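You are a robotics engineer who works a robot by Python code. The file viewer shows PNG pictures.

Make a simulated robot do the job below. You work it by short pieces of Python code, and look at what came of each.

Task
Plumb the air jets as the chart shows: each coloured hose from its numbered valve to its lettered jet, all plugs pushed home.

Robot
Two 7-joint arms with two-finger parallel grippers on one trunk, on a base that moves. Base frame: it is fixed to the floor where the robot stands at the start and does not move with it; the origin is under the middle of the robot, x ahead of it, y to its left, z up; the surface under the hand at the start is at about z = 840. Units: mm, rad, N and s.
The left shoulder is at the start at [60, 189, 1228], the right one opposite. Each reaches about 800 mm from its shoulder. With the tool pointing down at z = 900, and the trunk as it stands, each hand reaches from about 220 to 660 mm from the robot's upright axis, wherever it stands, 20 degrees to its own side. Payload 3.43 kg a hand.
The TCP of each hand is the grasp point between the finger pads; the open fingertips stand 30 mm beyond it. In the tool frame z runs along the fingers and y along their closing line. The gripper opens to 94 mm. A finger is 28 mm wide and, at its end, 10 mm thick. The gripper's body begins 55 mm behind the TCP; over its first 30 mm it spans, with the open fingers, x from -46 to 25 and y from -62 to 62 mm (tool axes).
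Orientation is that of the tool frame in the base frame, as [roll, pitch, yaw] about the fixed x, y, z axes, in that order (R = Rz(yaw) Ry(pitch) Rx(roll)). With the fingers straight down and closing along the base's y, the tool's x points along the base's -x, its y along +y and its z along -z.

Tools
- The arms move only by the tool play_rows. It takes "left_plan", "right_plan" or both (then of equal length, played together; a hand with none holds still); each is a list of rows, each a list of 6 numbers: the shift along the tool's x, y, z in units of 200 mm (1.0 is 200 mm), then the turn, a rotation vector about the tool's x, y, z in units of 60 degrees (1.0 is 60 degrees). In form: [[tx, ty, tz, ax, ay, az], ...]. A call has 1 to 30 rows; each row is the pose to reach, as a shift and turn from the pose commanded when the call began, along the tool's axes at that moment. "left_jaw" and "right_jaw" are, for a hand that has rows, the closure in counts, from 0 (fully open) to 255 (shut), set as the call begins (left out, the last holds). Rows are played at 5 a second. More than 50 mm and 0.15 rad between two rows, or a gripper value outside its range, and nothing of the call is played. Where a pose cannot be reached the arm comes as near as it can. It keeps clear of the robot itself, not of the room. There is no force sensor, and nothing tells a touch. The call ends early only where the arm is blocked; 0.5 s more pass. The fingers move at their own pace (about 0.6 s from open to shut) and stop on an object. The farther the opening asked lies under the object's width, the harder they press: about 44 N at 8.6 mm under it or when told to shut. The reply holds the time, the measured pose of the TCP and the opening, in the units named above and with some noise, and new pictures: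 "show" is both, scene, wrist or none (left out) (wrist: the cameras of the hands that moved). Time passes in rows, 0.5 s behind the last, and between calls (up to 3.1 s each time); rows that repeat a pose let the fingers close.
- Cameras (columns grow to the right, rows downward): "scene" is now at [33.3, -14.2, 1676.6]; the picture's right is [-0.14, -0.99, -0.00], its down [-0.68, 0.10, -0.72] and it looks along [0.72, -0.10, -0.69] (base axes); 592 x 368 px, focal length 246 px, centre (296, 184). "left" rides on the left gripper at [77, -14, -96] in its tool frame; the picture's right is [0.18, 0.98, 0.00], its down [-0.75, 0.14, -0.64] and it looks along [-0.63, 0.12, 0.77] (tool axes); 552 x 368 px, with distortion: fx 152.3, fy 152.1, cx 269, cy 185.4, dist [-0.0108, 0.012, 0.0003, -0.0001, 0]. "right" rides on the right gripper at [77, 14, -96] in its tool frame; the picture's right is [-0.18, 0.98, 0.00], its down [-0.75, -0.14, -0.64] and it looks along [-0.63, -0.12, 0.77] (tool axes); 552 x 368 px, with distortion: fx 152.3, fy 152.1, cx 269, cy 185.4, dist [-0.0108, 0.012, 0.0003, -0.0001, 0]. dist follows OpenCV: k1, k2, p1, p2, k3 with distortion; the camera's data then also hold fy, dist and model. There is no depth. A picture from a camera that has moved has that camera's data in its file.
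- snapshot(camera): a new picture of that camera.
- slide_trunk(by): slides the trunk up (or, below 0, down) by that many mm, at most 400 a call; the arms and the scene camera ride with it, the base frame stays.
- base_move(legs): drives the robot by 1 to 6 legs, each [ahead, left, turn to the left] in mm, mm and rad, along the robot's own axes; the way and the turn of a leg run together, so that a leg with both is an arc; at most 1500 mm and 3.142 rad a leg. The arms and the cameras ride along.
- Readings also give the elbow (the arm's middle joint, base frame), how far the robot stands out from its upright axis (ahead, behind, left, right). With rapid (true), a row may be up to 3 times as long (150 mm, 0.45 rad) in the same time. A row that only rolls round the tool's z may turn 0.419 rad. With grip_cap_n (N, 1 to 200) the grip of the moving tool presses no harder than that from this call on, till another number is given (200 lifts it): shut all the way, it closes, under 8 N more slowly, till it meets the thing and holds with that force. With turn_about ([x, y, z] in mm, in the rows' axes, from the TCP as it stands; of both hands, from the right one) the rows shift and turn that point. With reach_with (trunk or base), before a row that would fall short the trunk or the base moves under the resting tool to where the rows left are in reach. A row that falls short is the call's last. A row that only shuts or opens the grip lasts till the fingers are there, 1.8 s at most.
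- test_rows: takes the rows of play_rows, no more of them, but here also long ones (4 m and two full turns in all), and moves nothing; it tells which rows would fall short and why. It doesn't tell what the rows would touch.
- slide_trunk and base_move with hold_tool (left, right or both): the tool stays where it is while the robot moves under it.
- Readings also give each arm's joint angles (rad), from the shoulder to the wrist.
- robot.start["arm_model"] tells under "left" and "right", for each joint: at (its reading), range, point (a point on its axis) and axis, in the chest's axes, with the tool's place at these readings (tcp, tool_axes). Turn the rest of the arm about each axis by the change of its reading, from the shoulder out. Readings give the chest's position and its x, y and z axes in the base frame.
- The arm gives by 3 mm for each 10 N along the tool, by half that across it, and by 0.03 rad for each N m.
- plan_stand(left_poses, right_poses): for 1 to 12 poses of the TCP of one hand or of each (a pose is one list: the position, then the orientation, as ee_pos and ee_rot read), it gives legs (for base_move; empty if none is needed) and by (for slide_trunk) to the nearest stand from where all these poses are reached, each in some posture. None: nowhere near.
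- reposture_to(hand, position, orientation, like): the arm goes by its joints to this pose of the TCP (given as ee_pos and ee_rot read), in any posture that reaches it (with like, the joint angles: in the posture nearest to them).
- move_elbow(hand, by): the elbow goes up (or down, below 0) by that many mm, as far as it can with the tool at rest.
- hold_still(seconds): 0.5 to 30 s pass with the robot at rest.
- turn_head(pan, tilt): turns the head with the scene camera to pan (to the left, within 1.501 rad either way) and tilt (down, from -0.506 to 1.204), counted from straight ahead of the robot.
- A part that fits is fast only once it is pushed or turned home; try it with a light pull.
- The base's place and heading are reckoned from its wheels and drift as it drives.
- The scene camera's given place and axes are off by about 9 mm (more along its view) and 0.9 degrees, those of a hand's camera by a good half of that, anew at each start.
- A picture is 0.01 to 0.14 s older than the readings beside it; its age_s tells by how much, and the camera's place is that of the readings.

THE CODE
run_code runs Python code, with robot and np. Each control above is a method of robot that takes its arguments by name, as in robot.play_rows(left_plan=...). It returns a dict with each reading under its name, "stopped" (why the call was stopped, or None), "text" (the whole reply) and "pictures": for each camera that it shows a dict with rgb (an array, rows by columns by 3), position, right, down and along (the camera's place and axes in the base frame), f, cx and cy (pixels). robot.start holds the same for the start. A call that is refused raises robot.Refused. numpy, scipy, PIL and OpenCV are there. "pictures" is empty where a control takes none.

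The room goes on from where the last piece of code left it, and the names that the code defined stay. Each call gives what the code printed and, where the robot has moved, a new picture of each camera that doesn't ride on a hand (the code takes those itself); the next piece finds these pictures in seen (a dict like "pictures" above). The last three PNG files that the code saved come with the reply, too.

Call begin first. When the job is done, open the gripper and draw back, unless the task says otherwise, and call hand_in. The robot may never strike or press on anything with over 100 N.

Request:
begin()

```text
The code runs in /workdir/runs/start0.
time_s: 0.0
left_ee_pos: [364.4, 192.2, 1024.8]
left_ee_rot: [3.139, -0.003, -3.141]
left_opening: 93.9
left_joint angles: [0.016, 0.284, 0.471, 2.035, 0.0, 0.351, -0.016]
left_elbow: [237.4, 194.2, 1474.7]
right_ee_pos: [397.6, -503.5, 993.4]
right_ee_rot: [3.139, -0.002, -3.141]
right_opening: 94.0
right_joint angles: [0.75, 0.794, 0.222, 1.464, 0.0, 0.661, -0.75]
right_elbow: [256.5, -369.9, 1393.9]
trunk travel left (down, up): [-800.0, 190.0]
robot x, y, heading: [5.2, -1.0, -0.004]
stands out: [453.0, 230.0, 254.0, 566.0]
chest position: [2.1, -1.5, 1227.1]
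chest axes: [[1.0, 0.0, -0.0015], [0.0, 1.0, 0.001], [0.0015, -0.001, 1.0]]
head pan, tilt: [-0.138, 0.761]
at 0 s; pictures: scene
```

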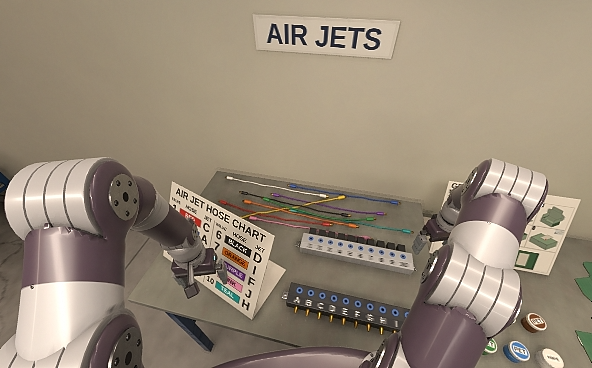

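```python
from PIL import Image
import cv2, json
print(robot.start.keys())
print(robot.start['text'] if 'text' in robot.start else '')
print(robot.start['arm_model'])
def save(p,name,s=2):
    im=Image.fromarray(p['rgb']); im=im.resize((im.width*s,im.height*s),Image.LANCZOS); im.save(name)
for c in ['scene','left','right']:
    r=robot.snapshot(camera=c)
    p=r['pictures'][c]
    print({k:v for k,v in p.items() if k!='rgb'})
    save(p,c+'.png',3 if c=='scene' else 2)
```

```text
dict_keys(['stopped', 'text', 'time_s', 'left_ee_pos', 'left_ee_rot', 'left_opening', 'left_joint angles', 'left_elbow', 'right_ee_pos', 'right_ee_rot', 'right_opening', 'right_joint angles', 'right_elbow', 'trunk travel left (down, up)', 'robot x, y, heading', 'stands out', 'chest position', 'chest axes', 'head pan, tilt', 'pictures', 'arm_model'])
time_s: 0.0
left_ee_pos: [364.4, 192.2, 1024.8]
left_ee_rot: [3.139, -0.003, -3.141]
left_opening: 93.9
left_joint angles: [0.016, 0.284, 0.471, 2.035, 0.0, 0.351, -0.016]
left_elbow: [237.4, 194.2, 1474.7]
right_ee_pos: [397.6, -503.5, 993.4]
right_ee_rot: [3.139, -0.002, -3.141]
right_opening: 94.0
right_joint angles: [0.75, 0.794, 0.222, 1.464, 0.0, 0.661, -0.75]
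right_elbow: [256.5, -369.9, 1393.9]
trunk travel left (down, up): [-800.0, 190.0]
robot x, y, heading: [5.2, -1.0, -0.004]
stands out: [453.0, 230.0, 254.0, 566.0]
chest position: [2.1, -1.5, 1227.1]
chest axes: [[1.0, 0.0, -0.0015], [0.0, 1.0, 0.001], [0.0015, -0.001, 1.0]]
head pan, tilt: [-0.138, 0.761]
{'left': {'at': [0.01501, 0.28414, 0.47037, 2.03558, -0.00017, 0.35116, -0.01501], 'range': [[-2.25147, 2.25147], [-0.31416, 2.70526], [-0.45379, 1.65806], [0.03491, 2.56563], [-2.86234, 2.86234], [-2.00713, 0.95993], [-3.00197, 3.00197]], 'point': [[58.3, 189.9, -99.7], [58.1, 190.0, 0.3], [102.4, 190.8, 152.8], [236.2, 193.0, 244.9], [298.7, 193.8, 175.7], [362.3, 194.6, 3.1], [362.4, 194.5, -66.9]], 'axis': [[-0.0015, 0.001, 1.0], [-0.0151, 0.9999, -0.001], [-0.0151, 0.9999, -0.001], [-0.0151, 0.9999, -0.001], [-0.3457, -0.0043, 0.9383], [-0.015, 0.9999, -0.001], [-0.0019, 0.0009, 1.0]], 'slides': [False, False, False, False, False, False, False], 'tcp': [362.7, 194.4, -201.9], 'tool_axes': [[-1.0, 0.0001, -0.0019], [0.0001, 1.0, -0.0009], [0.0019, -0.0009, -1.0]]}, 'right': {'at': [0.75084, 0.7936, 0.22183, 1.46381, 0.00052, 0.66218, -0.75119], 'range': [[-2.25147, 2.25147], [-0.31416, 2.70526], [-0.45379, 1.65806], [0.03491, 2.56563], [-2.86234, 2.86234], [-2.00713, 0.95993], [-3.00197, 3.00197]], 'point': [[58.3, -187.7, -99.3], [58.1, -187.6, 0.7], [140.7, -264.7, 112.2], [252.6, -369.2, 166.7], [311.6, -424.2, 120.0], [394.5, -501.6, -24.8], [394.7, -501.6, -94.8]], 'axis': [[0.0015, -0.001, -1.0], [0.6823, 0.7311, 0.0003], [0.6823, 0.7311, 0.0003], [0.6823, 0.7311, 0.0003], [0.4509, -0.4204, -0.7873], [0.6825, 0.7308, 0.0006], [0.0019, -0.001, -1.0]], 'slides': [False, False, False, False, False, False, False], 'tcp': [394.9, -501.8, -229.8], 'tool_axes': [[-1.0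, 0.0, -0.0019], [0.0, 1.0, -0.001], [0.0019, -0.001, -1.0]]}}
{'position': array([  33.3,  -14.2, 1676.6]), 'right': array([-1.371e-01, -9.906e-01, -8.000e-04]), 'down': array([-0.6839,  0.0952, -0.7233]), 'along': array([ 0.7166, -0.0986, -0.6905]), 'f': 245.8, 'cx': 296.0, 'cy': 184.0, 'age_s': 0.12}
{'position': array([ 288.7,  177.4, 1121.5]), 'right': array([-1.843e-01,  9.828e-01,  1.000e-04]), 'down': array([0.7537, 0.1414, 0.6419]), 'along': array([ 0.6308,  0.1184, -0.7668]), 'f': 152.3, 'cx': 269.0, 'cy': 185.4, 'fy': 152.1, 'dist': array([-0.0108,  0.012 ,  0.0003, -0.0001,  0.    ]), 'model': 'radial', 'age_s': 0.11}
{'position': array([ 323.2, -488.5, 1092.5]), 'right': array([ 0.1843,  0.9829, -0.0011]), 'down': array([ 0.7546, -0.1408,  0.6409]), 'along': array([ 0.6298, -0.119 , -0.7676]), 'f': 152.3, 'cx': 269.0, 'cy': 185.4, 'fy': 152.1, 'dist': array([-0.0108,  0.012 ,  0.0003, -0.0001,  0.    ]), 'model': 'radial', 'age_s': 0.114}
at 0 s; pictures: scene.png, left.png, right.png
```

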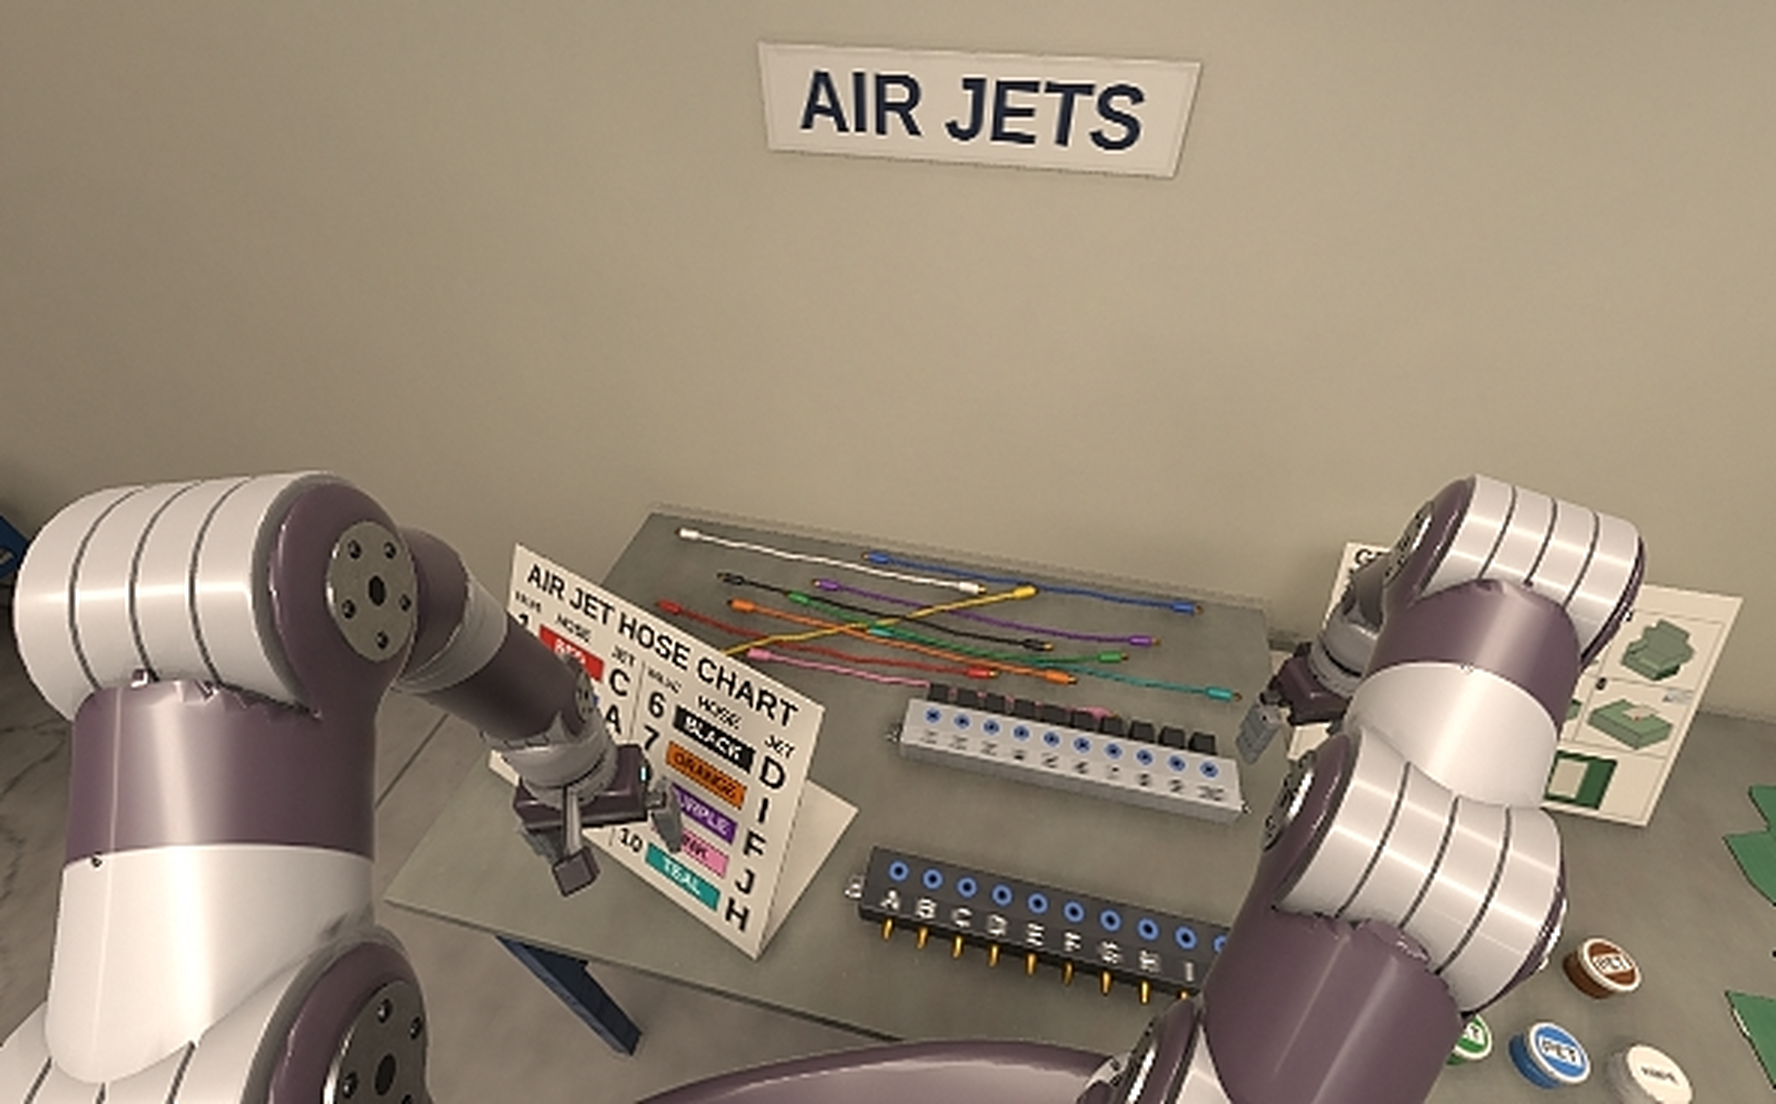

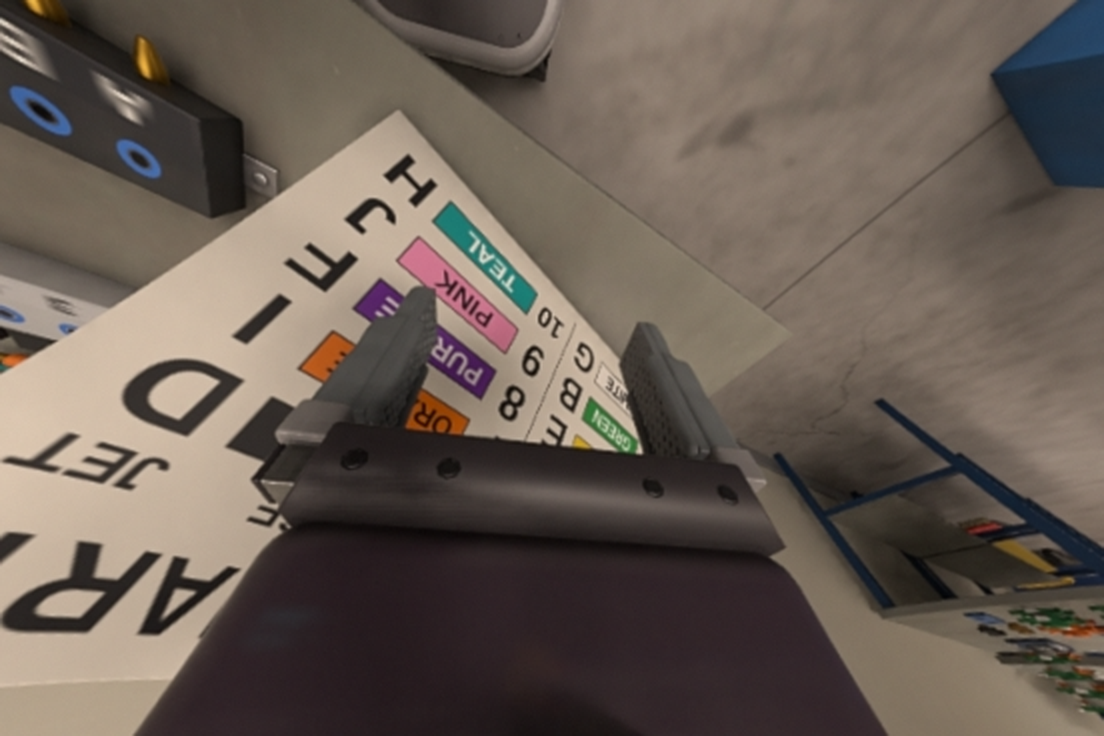

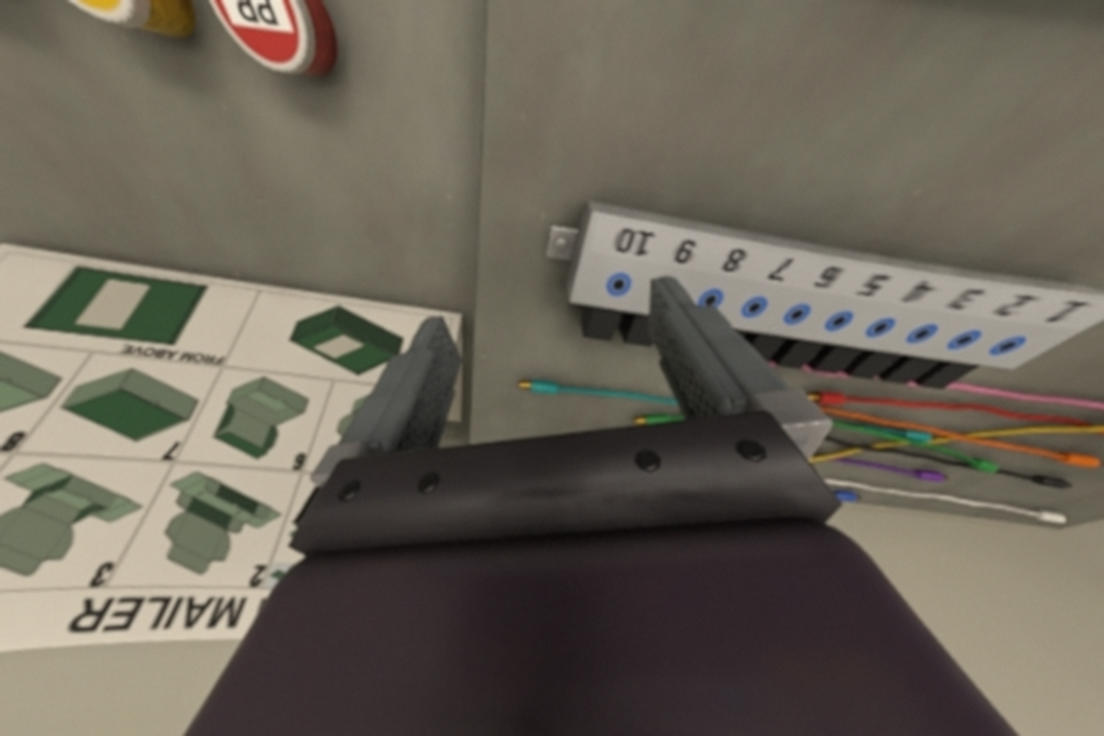

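```python
from scipy.spatial.transform import Rotation as Rot
np.set_printoptions(precision=1,suppress=True,linewidth=160)
S={}
def upd(r):
    for k,v in r.items():
        if k not in('pictures','text'): S[k]=v
    return r
upd(robot.start)
def Rm(rpy): return Rot.from_euler('xyz',rpy).as_matrix()
def rpy(R): return Rot.from_matrix(R).as_euler('xyz')
def pose(h): return np.array(S[h+'_ee_pos'],float),Rm(S[h+'_ee_rot'])
def ray(p,u,v):
    if 'dist' in p:
        K=np.array([[p['f'],0,p['cx']],[0,p['fy'],p['cy']],[0,0,1]])
        x,y=cv2.undistortPoints(np.array([[[u,v]]],float),K,np.array(p['dist']))[0,0]
    else: x,y=(u-p['cx'])/p['f'],(v-p['cy'])/p['f']
    d=x*np.array(p['right'])+y*np.array(p['down'])+np.array(p['along'])
    return np.array(p['position'],float),d/np.linalg.norm(d)
def onz(p,u,v,z):
    o,d=ray(p,u,v); return o+d*(z-o[2])/d[2]
def proj(p,X):
    X=np.atleast_2d(X)-np.array(p['position'])
    c=np.stack([X@p['right'],X@p['down'],X@p['along']],1)
    x=c[:,0]/c[:,2];y=c[:,1]/c[:,2]
    if 'dist' in p:
        k1,k2,p1,p2,k3=p['dist'];r2=x*x+y*y;f=1+k1*r2+k2*r2*r2
        x,y=x*f+2*p1*x*y+p2*(r2+2*x*x),y*f+p1*(r2+2*y*y)+2*p2*x*y
    return np.stack([x*p['f']+p['cx'],y*p.get('fy',p['f'])+p['cy']],1)
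def tri(rays):
    A=np.zeros((3,3));b=np.zeros(3)
    for o,d in rays:
        M=np.eye(3)-np.outer(d,d);A+=M;b+=M@o
    X=np.linalg.solve(A,b)
    return X,[float(np.linalg.norm(np.cross(X-o,d))) for o,d in rays]
def snap(c):
    r=upd(robot.snapshot(camera=c)); p=r['pictures'][c]
    if c!='scene': p['tcp'],p['R']=pose(c)
    return p
ps=snap('scene'); pr=snap('right'); pl=snap('left')
for n,(u,v) in dict(tbl_bl=(652,514),tbl_br=(1268,612),tbl_fl=(386,902),chart_r=(757,957),chart_back=(858,808),chart_l=(488,767),white1=(686,535),white2=(972,588),teal2=(1220,693),blue2=(1185,607),red1=(668,607),pink1=(760,655)).items():
    print(n,onz(ps,u/3,v/3,840))
print('v10',tri([ray(ps,1209/3,769/3),ray(pr,619/2,285/2)]))
print('v1',tri([ray(ps,933/3,716/3),ray(pr,1007/2,346/2)]))
print('A',tri([ray(ps,898/3,871/3),ray(pl,138/2,159/2)]))
print('B',tri([ray(ps,932/3,878/3),ray(pl,40/2,110/2)]))
print('teal',tri([ray(ps,1220/3,693/3),ray(pr,544/2,387/2)]))
print('chart r',tri([ray(ps,757/3,957/3),ray(pl,399/2,110/2)]))
```

```text
tbl_bl [1052.8  259.4  840. ]
tbl_br [ 692.  -685.2  840. ]
tbl_fl [426.3 488.6 840. ]
chart_r [314.3  85.5 840. ]
chart_back [464.  -36.6 840. ]
chart_l [582.6 419.  840. ]
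white1 [989.5 197.6 840. ]
white2 [ 802.7 -252.5  840. ]
teal2 [ 562.1 -545.3  840. ]
blue2 [ 718.9 -565.2  840. ]
red1 [827.5 215.2 840. ]
pink1 [715.   77.4 840. ]
v10 (array([ 425.6, -449.5,  891.4]), [3.2813977428530086, 3.281397742853018])
v1 (array([ 544.5, -141.1,  884.6]), [5.2429447313767295, 5.2429447313767295])
A (array([362.5, -70. , 881.3]), [2.6110920149076344, 2.611092014907627])
B (array([ 349.8, -104.7,  880.9]), [3.073223202382728, 3.073223202382759])
teal (array([ 539.9, -524.7,  864.9]), [6.09512156411726, 6.095121564117316])
chart r (array([305.3,  85.1, 857.8]), [3.3956113846663873, 3.3956113846664504])
at 0 s; pictures: none, as the robot has not moved
```

```python
CMD={}
def sync(h=None):
    for k in ([h] if h else ['left','right']): CMD[k]=pose(k)
sync()
def rows_for(h,wps,step=40,astep=0.13,hold=0):
    p0,R0=CMD[h]; pa,Ra=p0,R0; rows=[]
    for wp in wps:
        pb=np.array(wp[0],float); Rb=Ra if wp[1] is None else wp[1]
        st=wp[2] if len(wp)>2 else step
        rv=Rot.from_matrix(Ra.T@Rb).as_rotvec()
        n=max(1,int(np.ceil(max(np.linalg.norm(pb-pa)/st,np.linalg.norm(rv)/astep)-1e-6)))
        for i in range(1,n+1):
            t=i/n; rows.append((pa+(pb-pa)*t,Ra@Rot.from_rotvec(rv*t).as_matrix()))
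        pa,Ra=pb,Rb
    rows+= [rows[-1]]*hold
    return rows
def enc(h,poses,base=None):
    p0,R0=base or CMD[h]
    return [list(map(float,np.r_[R0.T@(p-p0)/200,Rot.from_matrix(R0.T@R).as_rotvec()/(np.pi/3)])) for p,R in poses]
LAST={}
def play(plans,jaws={},verbose=True,**kw):
    n=max(len(v) for v in plans.values())
    plans={h:v+[v[-1]]*(n-len(v)) for h,v in plans.items()}
    i=0;ok=True
    while i<n:
        j=min(n,i+30)
        # keep total turn of a call under ~170 deg
        for h,v in plans.items():
            for k in range(i,j):
                if Rot.from_matrix(CMD[h][1].T@v[k][1]).magnitude()>2.8: j=min(j,max(k,i+1));break
        a={h+'_plan':enc(h,v[i:j]) for h,v in plans.items()}
        for h,v in jaws.items(): a[h+'_jaw']=int(v)
        r=upd(robot.play_rows(**a,**kw)); LAST['r']=r
        for h,v in plans.items(): CMD[h]=v[j-1]
        if r['stopped']:
            print('STOPPED',r['stopped']); ok=False
            for h in plans: sync(h)
            break
        i=j
    if verbose:
        for h in plans:
            p,R=pose(h); print(h,'pos',p,'err',p-CMD[h][0],'rerr(deg)',np.degrees(Rot.from_matrix(R@CMD[h][1].T).as_rotvec()),'open',S[h+'_opening'],'t',S['time_s'])
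    return ok
def go(h,p=None,R=None,jaw=None,step=40,astep=0.13,hold=0,**kw):
    if p is None: p=CMD[h][0]
    return play({h:rows_for(h,[(p,R)],step,astep,hold)},{} if jaw is None else {h:jaw},**kw)
def gow(h,wps,jaw=None,step=40,astep=0.13,hold=0,**kw):
    return play({h:rows_for(h,wps,step,astep,hold)},{} if jaw is None else {h:jaw},**kw)
def test(h,wps):
    r=robot.test_rows(**{h+'_plan':enc(h,[(np.array(p,float),R) for p,R in wps])}); return r['text'] if isinstance(r,dict) and 'text' in r else r
print(test('left',[([330,200,1130],CMD['left'][1]),([250,420,1150],CMD['left'][1])]))
gow('left',[([330,200,1130],None),([250,420,1150],None)])
print(LAST['r']['text'])
ps=snap('scene');save(ps,'scene.png',3)
pl=snap('left');save(pl,'left.png',2)
```

```text
every row is in reach
left pos [ 253.2  421.1 1147.5] err [ 3.2  1.1 -2.5] rerr(deg) [0. 0. 0.] open 93.9 t 2.9
time_s: 2.9
left_ee_pos: [253.2, 421.1, 1147.5]
left_ee_rot: [3.139, -0.003, -3.141]
left_opening: 93.9
left_joint angles: [0.883, 0.044, 0.284, 2.058, -0.002, 0.756, -0.881]
left_elbow: [117.2, 259.0, 1523.9]
right_ee_pos: [398.6, -502.3, 994.0]
right_ee_rot: [3.139, -0.002, -3.141]
right_opening: 94.0
right_joint angles: [0.749, 0.798, 0.22, 1.461, 0.0, 0.665, -0.749]
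right_elbow: [254.8, -371.1, 1394.4]
left joints allow a turn about the tool's z of: [2.094, -3.84]
trunk travel left (down, up): [-800.0, 190.0]
robot x, y, heading: [5.2, -1.0, -0.004]
stands out: [453.0, 230.0, 484.0, 565.0]
chest position: [1.7, -0.4, 1228.0]
chest axes: [[1.0, 0.0001, -0.001], [-0.0001, 1.0, 0.0003], [0.001, -0.0003, 1.0]]
head pan, tilt: [-0.138, 0.761]
at 3 s; pictures: scene, scene.png, left.png
```

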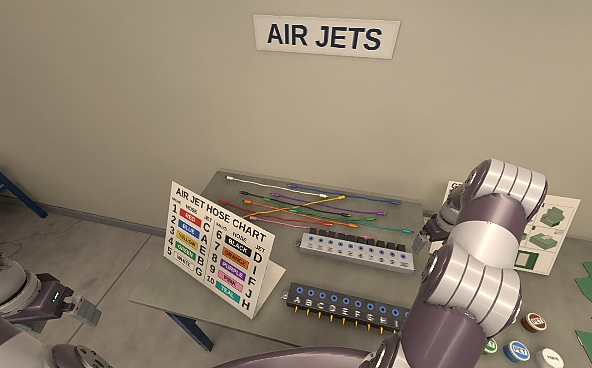

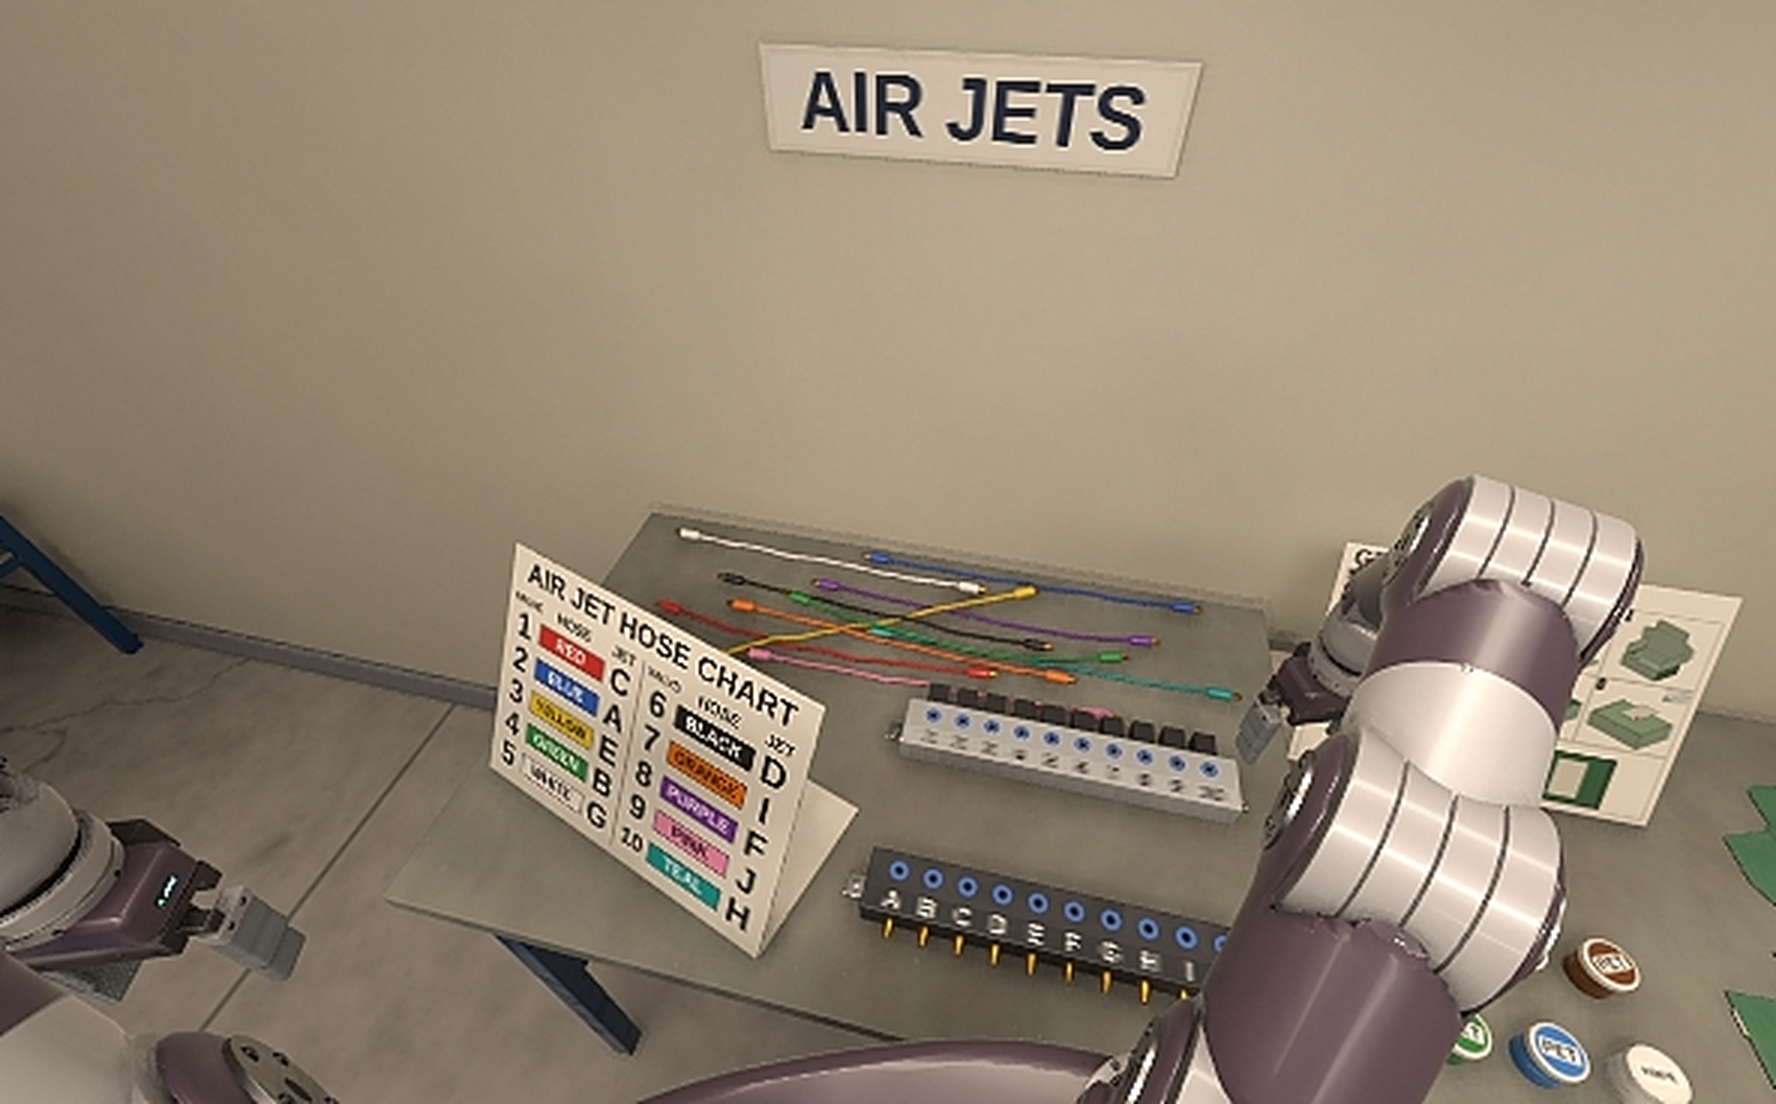

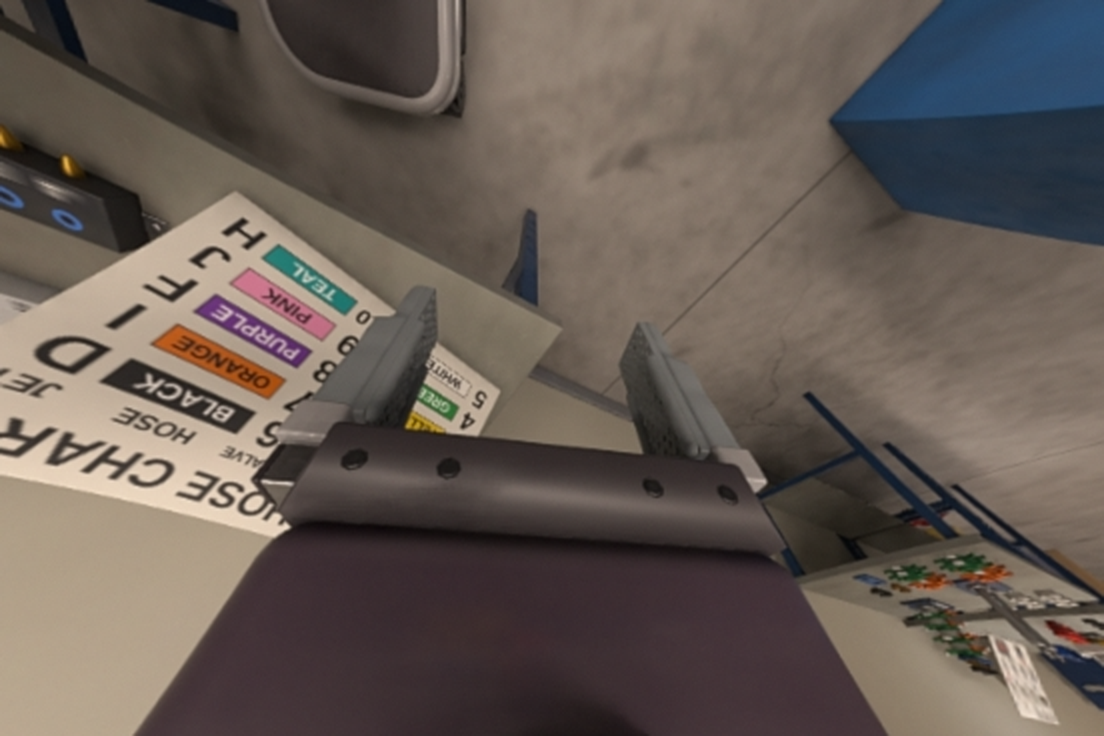

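```python
def Rz(a): return Rot.from_euler('z',a,degrees=True).as_matrix()
def Rx(a): return Rot.from_euler('x',a,degrees=True).as_matrix()
def Ry(a): return Rot.from_euler('y',a,degrees=True).as_matrix()
RD=np.diag([-1.,1,-1])
gow('left',[([230,380,1130],Rz(-100)@RD)])
pl=snap('left');save(pl,'left.png',2); print({k:v for k,v in pl.items() if k!='rgb'})
r=upd(robot.turn_head(pan=-0.3,tilt=1.2)); ps=r['pictures']['scene'];save(ps,'scene.png',2)
print({k:v for k,v in ps.items() if k!='rgb'})
```

```text
left pos [ 231.3  380.4 1132.1] err [1.3 0.4 2.1] rerr(deg) [-0.1 -0.  -0.1] open 93.9 t 6.2
{'position': array([ 231. ,  460.3, 1227. ]), 'right': array([ 1.,  0., -0.]), 'down': array([ 0. , -0.8,  0.6]), 'along': array([ 0. , -0.6, -0.8]), 'f': 152.3, 'cx': 269.0, 'cy': 185.4, 'fy': 152.1, 'dist': array([-0.,  0.,  0., -0.,  0.]), 'model': 'radial', 'age_s': 0.089, 'tcp': array([ 231.3,  380.4, 1132.1]), 'R': array([[ 0.2,  1. ,  0. ],
       [ 1. , -0.2, -0. ],
       [-0. ,  0. , -1. ]])}
{'position': array([  -0.6,  -18.8, 1642.7]), 'right': array([-0.3, -1. , -0. ]), 'down': array([-0.9,  0.3, -0.4]), 'along': array([ 0.3, -0.1, -0.9]), 'f': 245.8, 'cx': 296.0, 'cy': 184.0, 'age_s': 0.094}
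at 7 s; pictures: scene, left.png, scene.png
```

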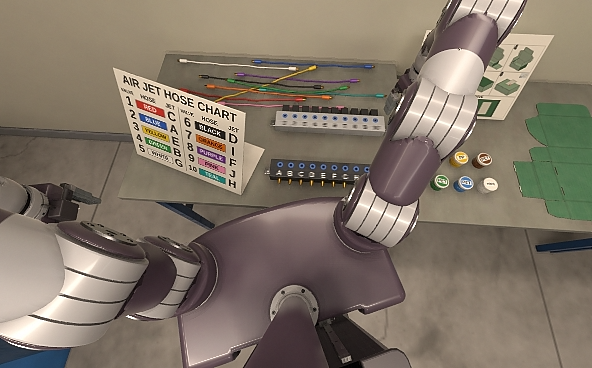

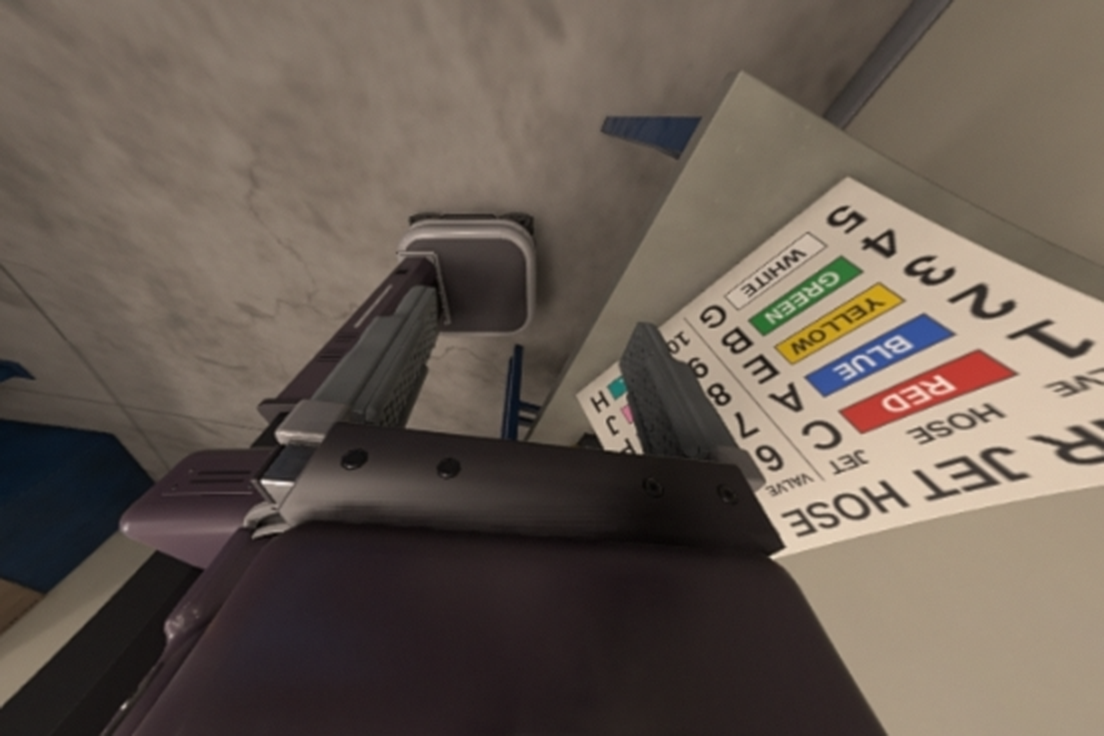

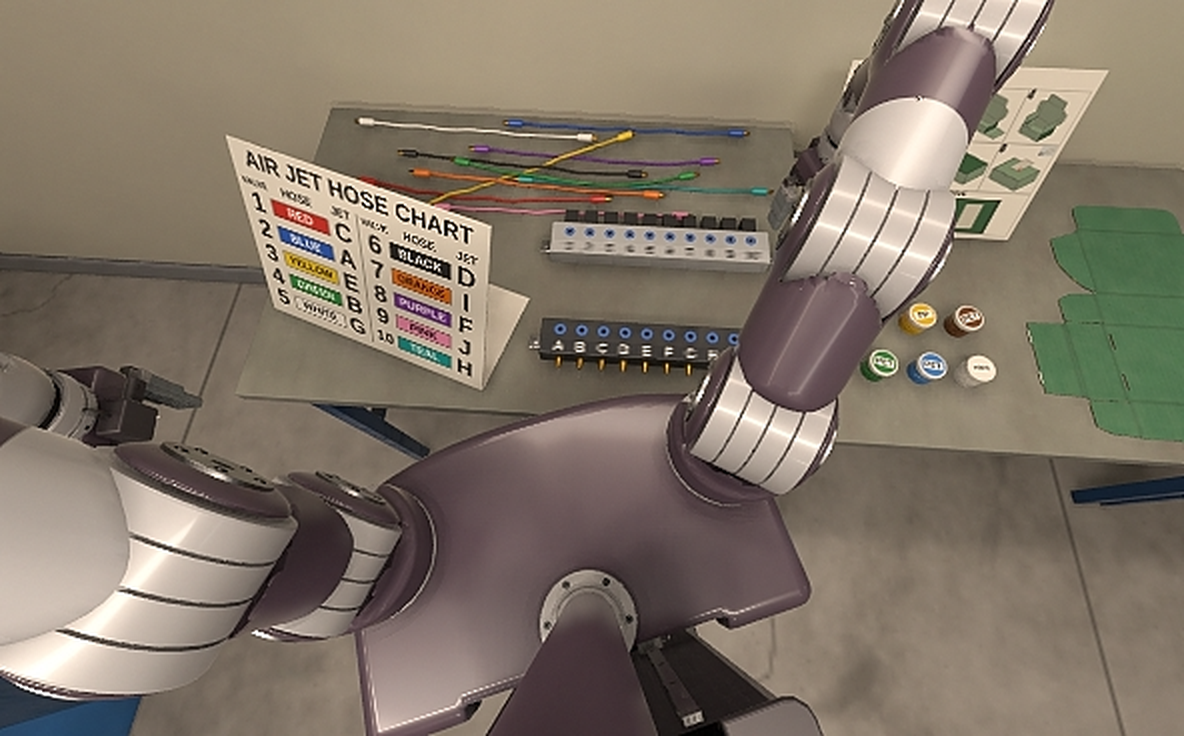

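```python
np.set_printoptions(precision=2,suppress=True,linewidth=160)
a=np.radians(-21.1); U=np.array([np.cos(a),np.sin(a),0]);V=np.array([-np.sin(a),np.cos(a),0])
def uv(X): return np.array([X@U,X@V,X[2]])
for n,(u,v),z in [('legL',(602,125),0),('legR',(515,345),0),('base fl',(535,222),150),('base fr',(535,330),150),('base rl',(400,230),150),('edge',(740,72),850),('edge2',(525,440),850),('col',(440,255),200),('col2',(447,322),200)]:
    X=onz(pl,u/2,v/2,z);print(n,X,uv(X))
for n,(u,v),z in [('edge',(238,396),850),('edge2',(1180,462),850),('bl',(331,109),850),('br',(790,137),850),('legL',(428,452),0),('leg3',(1072,497),0),('A',(560,329),885),('I',(734,339),885),('1',(570,231),885),('10',(751,241),885)]:
    X=onz(ps,u/2,v/2,z);print(n,X,uv(X))
p0=robot.start['pictures']['scene']
for n,a_,b_,c_ in [('chart tr',(822/3,706/3),(491/2,224/2),None),('chart tl',(516/3,543/3),(226/2,136/2),None)]:
    print(n,tri([ray(p0,*a_),ray(ps,*b_)]))
X,e=tri([ray(p0,822/3,706/3),ray(pl,780/2,556/2)]);print(X,e)
im=Image.fromarray(pl['rgb'][80:240,170:330]).resize((960,960),Image.LANCZOS);im.save('z.png')
```

```text
legL [431.62 441.5    0.  ] [243.75 567.28   0.  ]
legR [ 124.38 -403.2     0.  ] [ 261.19 -331.39    0.  ]
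base fl [222.9  194.93 150.  ] [137.78 262.1  150.  ]
base fr [ 223.46 -221.06  150.  ] [ 288.06 -125.79  150.  ]
base rl [-226.63  167.05  150.  ] [-271.58   74.26  150.  ]
edge [408.83 490.21 850.  ] [204.95 604.52 850.  ]
edge2 [208.76 -36.19 850.  ] [207.79  41.38 850.  ]
col [-93.93 102.7  200.  ] [-124.6   62.   200. ]
col2 [-117.82 -155.42  200.  ] [ -53.97 -187.42  200.  ]
edge [421.   478.39 850.  ] [220.56 597.87 850.  ]
edge2 [-140.49 -965.85  850.  ] [ 216.63 -951.67  850.  ]
bl [1037.27  255.37  850.  ] [875.79 611.66 850.  ]
br [ 670.62 -663.37  850.  ] [ 864.47 -377.48  850.  ]
legL [481.14 410.06   0.  ] [301.27 555.78   0.  ]
leg3 [ -281.29 -1565.35     0.  ] [  301.09 -1561.66     0.  ]
A [364.49 -73.94 885.  ] [366.67  62.23 885.  ]
I [ 259.82 -350.15  885.  ] [ 368.45 -233.14  885.  ]
1 [ 552.5  -146.29  885.  ] [568.12  62.42 885.  ]
10 [ 433.39 -457.87  885.  ] [ 569.16 -271.15  885.  ]
chart tr (array([ 418.48,  -10.17, 1123.5 ]), [2.5074729792373187, 2.5074729792373156])
chart tl (array([ 741.9 ,  341.24, 1068.7 ]), [1.3679783030565702, 1.367978303056861])
[ 514.72    9.4  1055.42] [43.11763228236166, 43.11763228236184]
at 7 s; pictures: z.png
```

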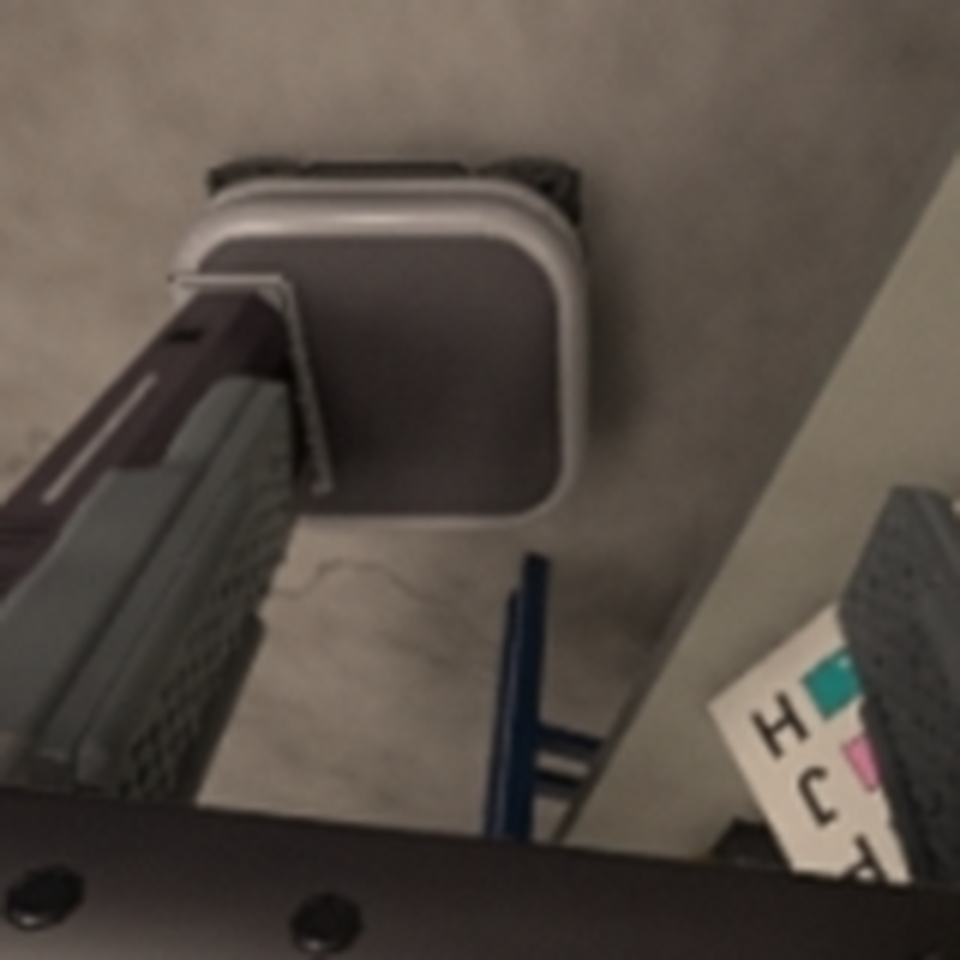

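```python
upd(robot.turn_head(pan=0,tilt=0.95))
gow('right',[([398,-500,1100],None),([320,-300,1170],RD)])
gow('left',[([230,380,1200],RD)])
r=upd(robot.base_move(legs=[[0,0,-0.364],[120,20,0]])); print(r['text']); sync()
ps=r['pictures']['scene'];save(ps,'scene.png',2)
```

```text
right pos [ 321.7 -298.1 1173.2] err [1.7 1.9 3.2] rerr(deg) [-0.09 -0.06  0.09] open 94.0 t 11.6
left pos [ 230.6  382.1 1199.4] err [ 0.6  2.1 -0.6] rerr(deg) [-0.03 -0.29 -0.09] open 93.9 t 15.4
time_s: 18.2
left_ee_pos: [477.1, 248.8, 1199.0]
left_ee_rot: [3.141, 0.002, 2.78]
left_opening: 93.9
left_joint angles: [0.848, -0.159, 0.234, 2.157, 0.003, 0.906, -0.852]
left_elbow: [267.9, 141.4, 1543.7]
right_ee_pos: [321.1, -419.5, 1173.0]
right_ee_rot: [-3.14, 0.0, 2.779]
right_opening: 94.0
right_joint angles: [0.394, -0.026, 0.225, 2.124, 0.0, 0.815, -0.394]
right_elbow: [159.0, -265.5, 1540.3]
trunk travel left (down, up): [-803.0, 187.0]
robot x, y, heading: [123.4, -26.3, -0.362]
stands out: [375.0, 246.0, 444.0, 359.0]
chest position: [126.3, -26.1, 1230.4]
chest axes: [[0.935, -0.3548, -0.0021], [0.3548, 0.935, -0.0003], [0.002, -0.0004, 1.0]]
head pan, tilt: [-0.002, 0.951]
at 18 s; pictures: scene, scene.png
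```

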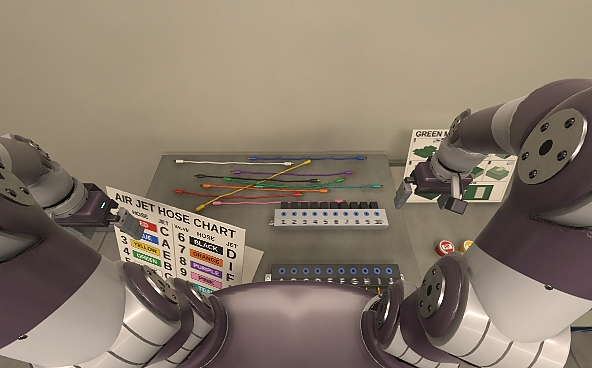

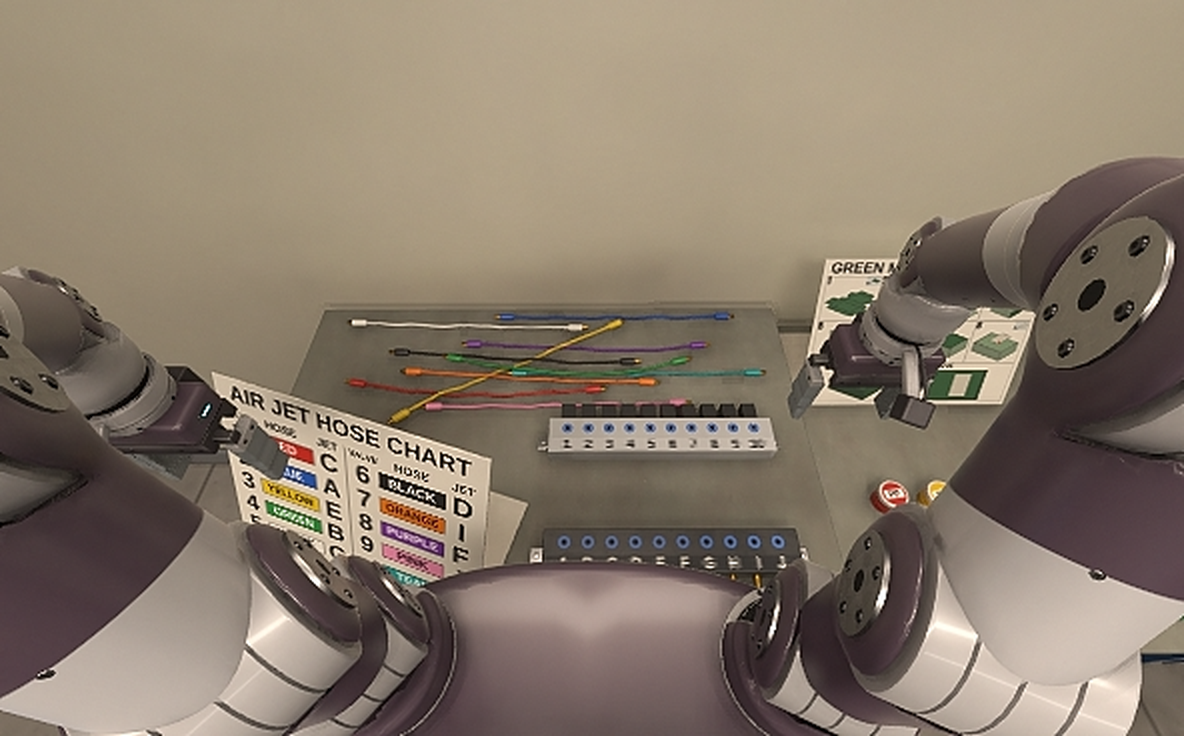

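```python
TB=Rot.from_euler('z',0.364).as_matrix()   # base -> table axes
def pose(h): return TB@np.array(S[h+'_ee_pos'],float),TB@Rm(S[h+'_ee_rot'])
def conv(p):
    p=dict(p)
    for k in('position','right','down','along'): p[k]=TB@np.array(p[k],float)
    return p
def snap(c):
    r=upd(robot.snapshot(camera=c)); p=conv(r['pictures'][c]); p['cam']=c
    p['poses']={h:pose(h) for h in('left','right')}
    if c!='scene': p['tcp'],p['R']=pose(c)
    return p
def chest(): return TB@np.array(S['chest position'])
sync(); print(CMD, chest())
def crop(p,c,w,h,name=None,s=6,marks=None):
    x0=int(round(c[0]-w/2));y0=int(round(c[1]-h/2))
    im=Image.fromarray(p['rgb']).crop((x0,y0,x0+w,y0+h)).resize((w*s,h*s),Image.BICUBIC)
    a=np.array(im)
    if marks is not None:
        for m in np.atleast_2d(marks):
            q=(int(round((m[0]-x0+.5)*s-.5)),int(round((m[1]-y0+.5)*s-.5)))
            cv2.drawMarker(a,q,(0,255,0),cv2.MARKER_CROSS,9,1)
    for x in range((x0//10+1)*10,x0+w,10):
        X=int((x-x0+.5)*s); cv2.line(a,(X,0),(X,6),(255,255,0),1)
        if x%20==0 or s>=6: cv2.putText(a,str(x),(X-12,18),0,0.38,(255,255,0),1,cv2.LINE_AA)
    for y in range((y0//10+1)*10,y0+h,10):
        Y=int((y-y0+.5)*s); cv2.line(a,(0,Y),(6,Y),(255,255,0),1)
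        if y%20==0 or s>=6: cv2.putText(a,str(y),(8,Y+4),0,0.38,(255,255,0),1,cv2.LINE_AA)
    if name: Image.fromarray(a).save(name)
    return a
print(test('right',[([600,-120,1100],RD),([660,-120,970],RD)]))
gow('right',[([600,-120,1100],RD),([660,-120,970],RD)],hold=2)
P1=snap('right');save(P1,'right.png',3)
```

```text
{'left': (array([ 357.26,  402.35, 1199.  ]), array([[-1., -0.,  0.],
       [-0.,  1.,  0.],
       [-0.,  0., -1.]])), 'right': (array([ 449.41, -277.7 , 1173.  ]), array([[-1., -0.,  0.],
       [-0.,  1., -0.],
       [-0., -0., -1.]]))} [ 127.32   20.57 1230.4 ]
every row is in reach
right pos [ 658.21 -120.46  970.2 ] err [-1.79 -0.46  0.2 ] rerr(deg) [-0.09 -0.06  0.08] open 94.0 t 21.4
at 21 s; pictures: scene, right.png
```

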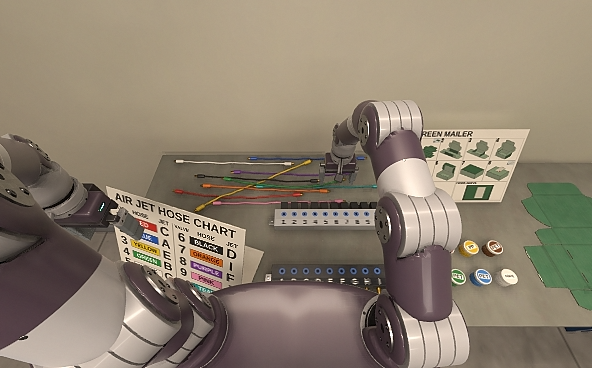

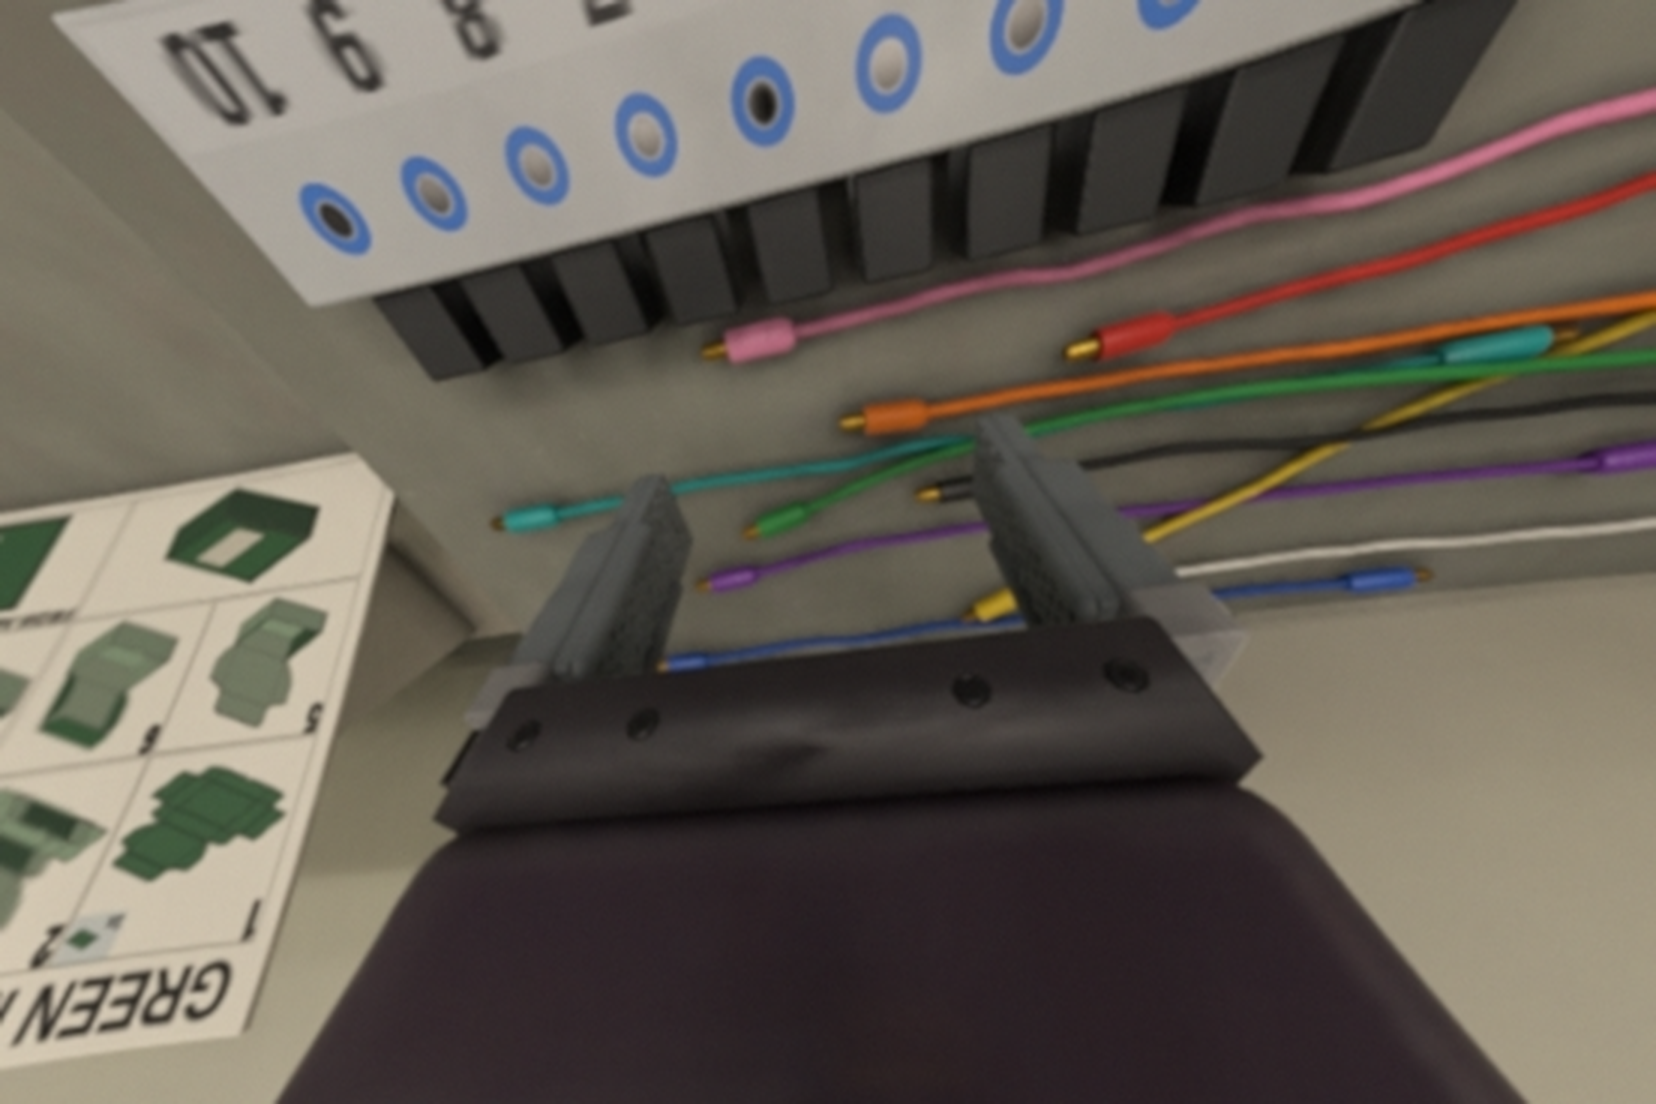

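```python
def ori(yaw=0,tilt=0,roll=0):
    # yaw about vertical; tilt>0: fingers point to the tool's -x side (away from camera); roll about horizontal heading
    return Rz(yaw)@Rx(roll)@Ry(-tilt)@RD
VR=[P1]
views=[([600,-120,960],ori(0)),([560,-200,960],ori(0,-15)),([560,-20,980],ori(0,10)),([540,-100,970],ori(50,0)),([560,-150,960],ori(90,10)),([560,-230,960],ori(80,35)),
       ([470,-200,960],ori(70,20)),([420,-150,960],ori(90,0)),([420,-120,970],ori(20,-10)),([430,-180,970],ori(-30,-10)),([540,-100,970],ori(-45,0)),([560,-60,970],ori(-80,0)),([520,-120,1040],ori(0,-20))]
print(test('right',[v for v in views]))
```

```text
every row is in reach
at 21 s; pictures: scene
```

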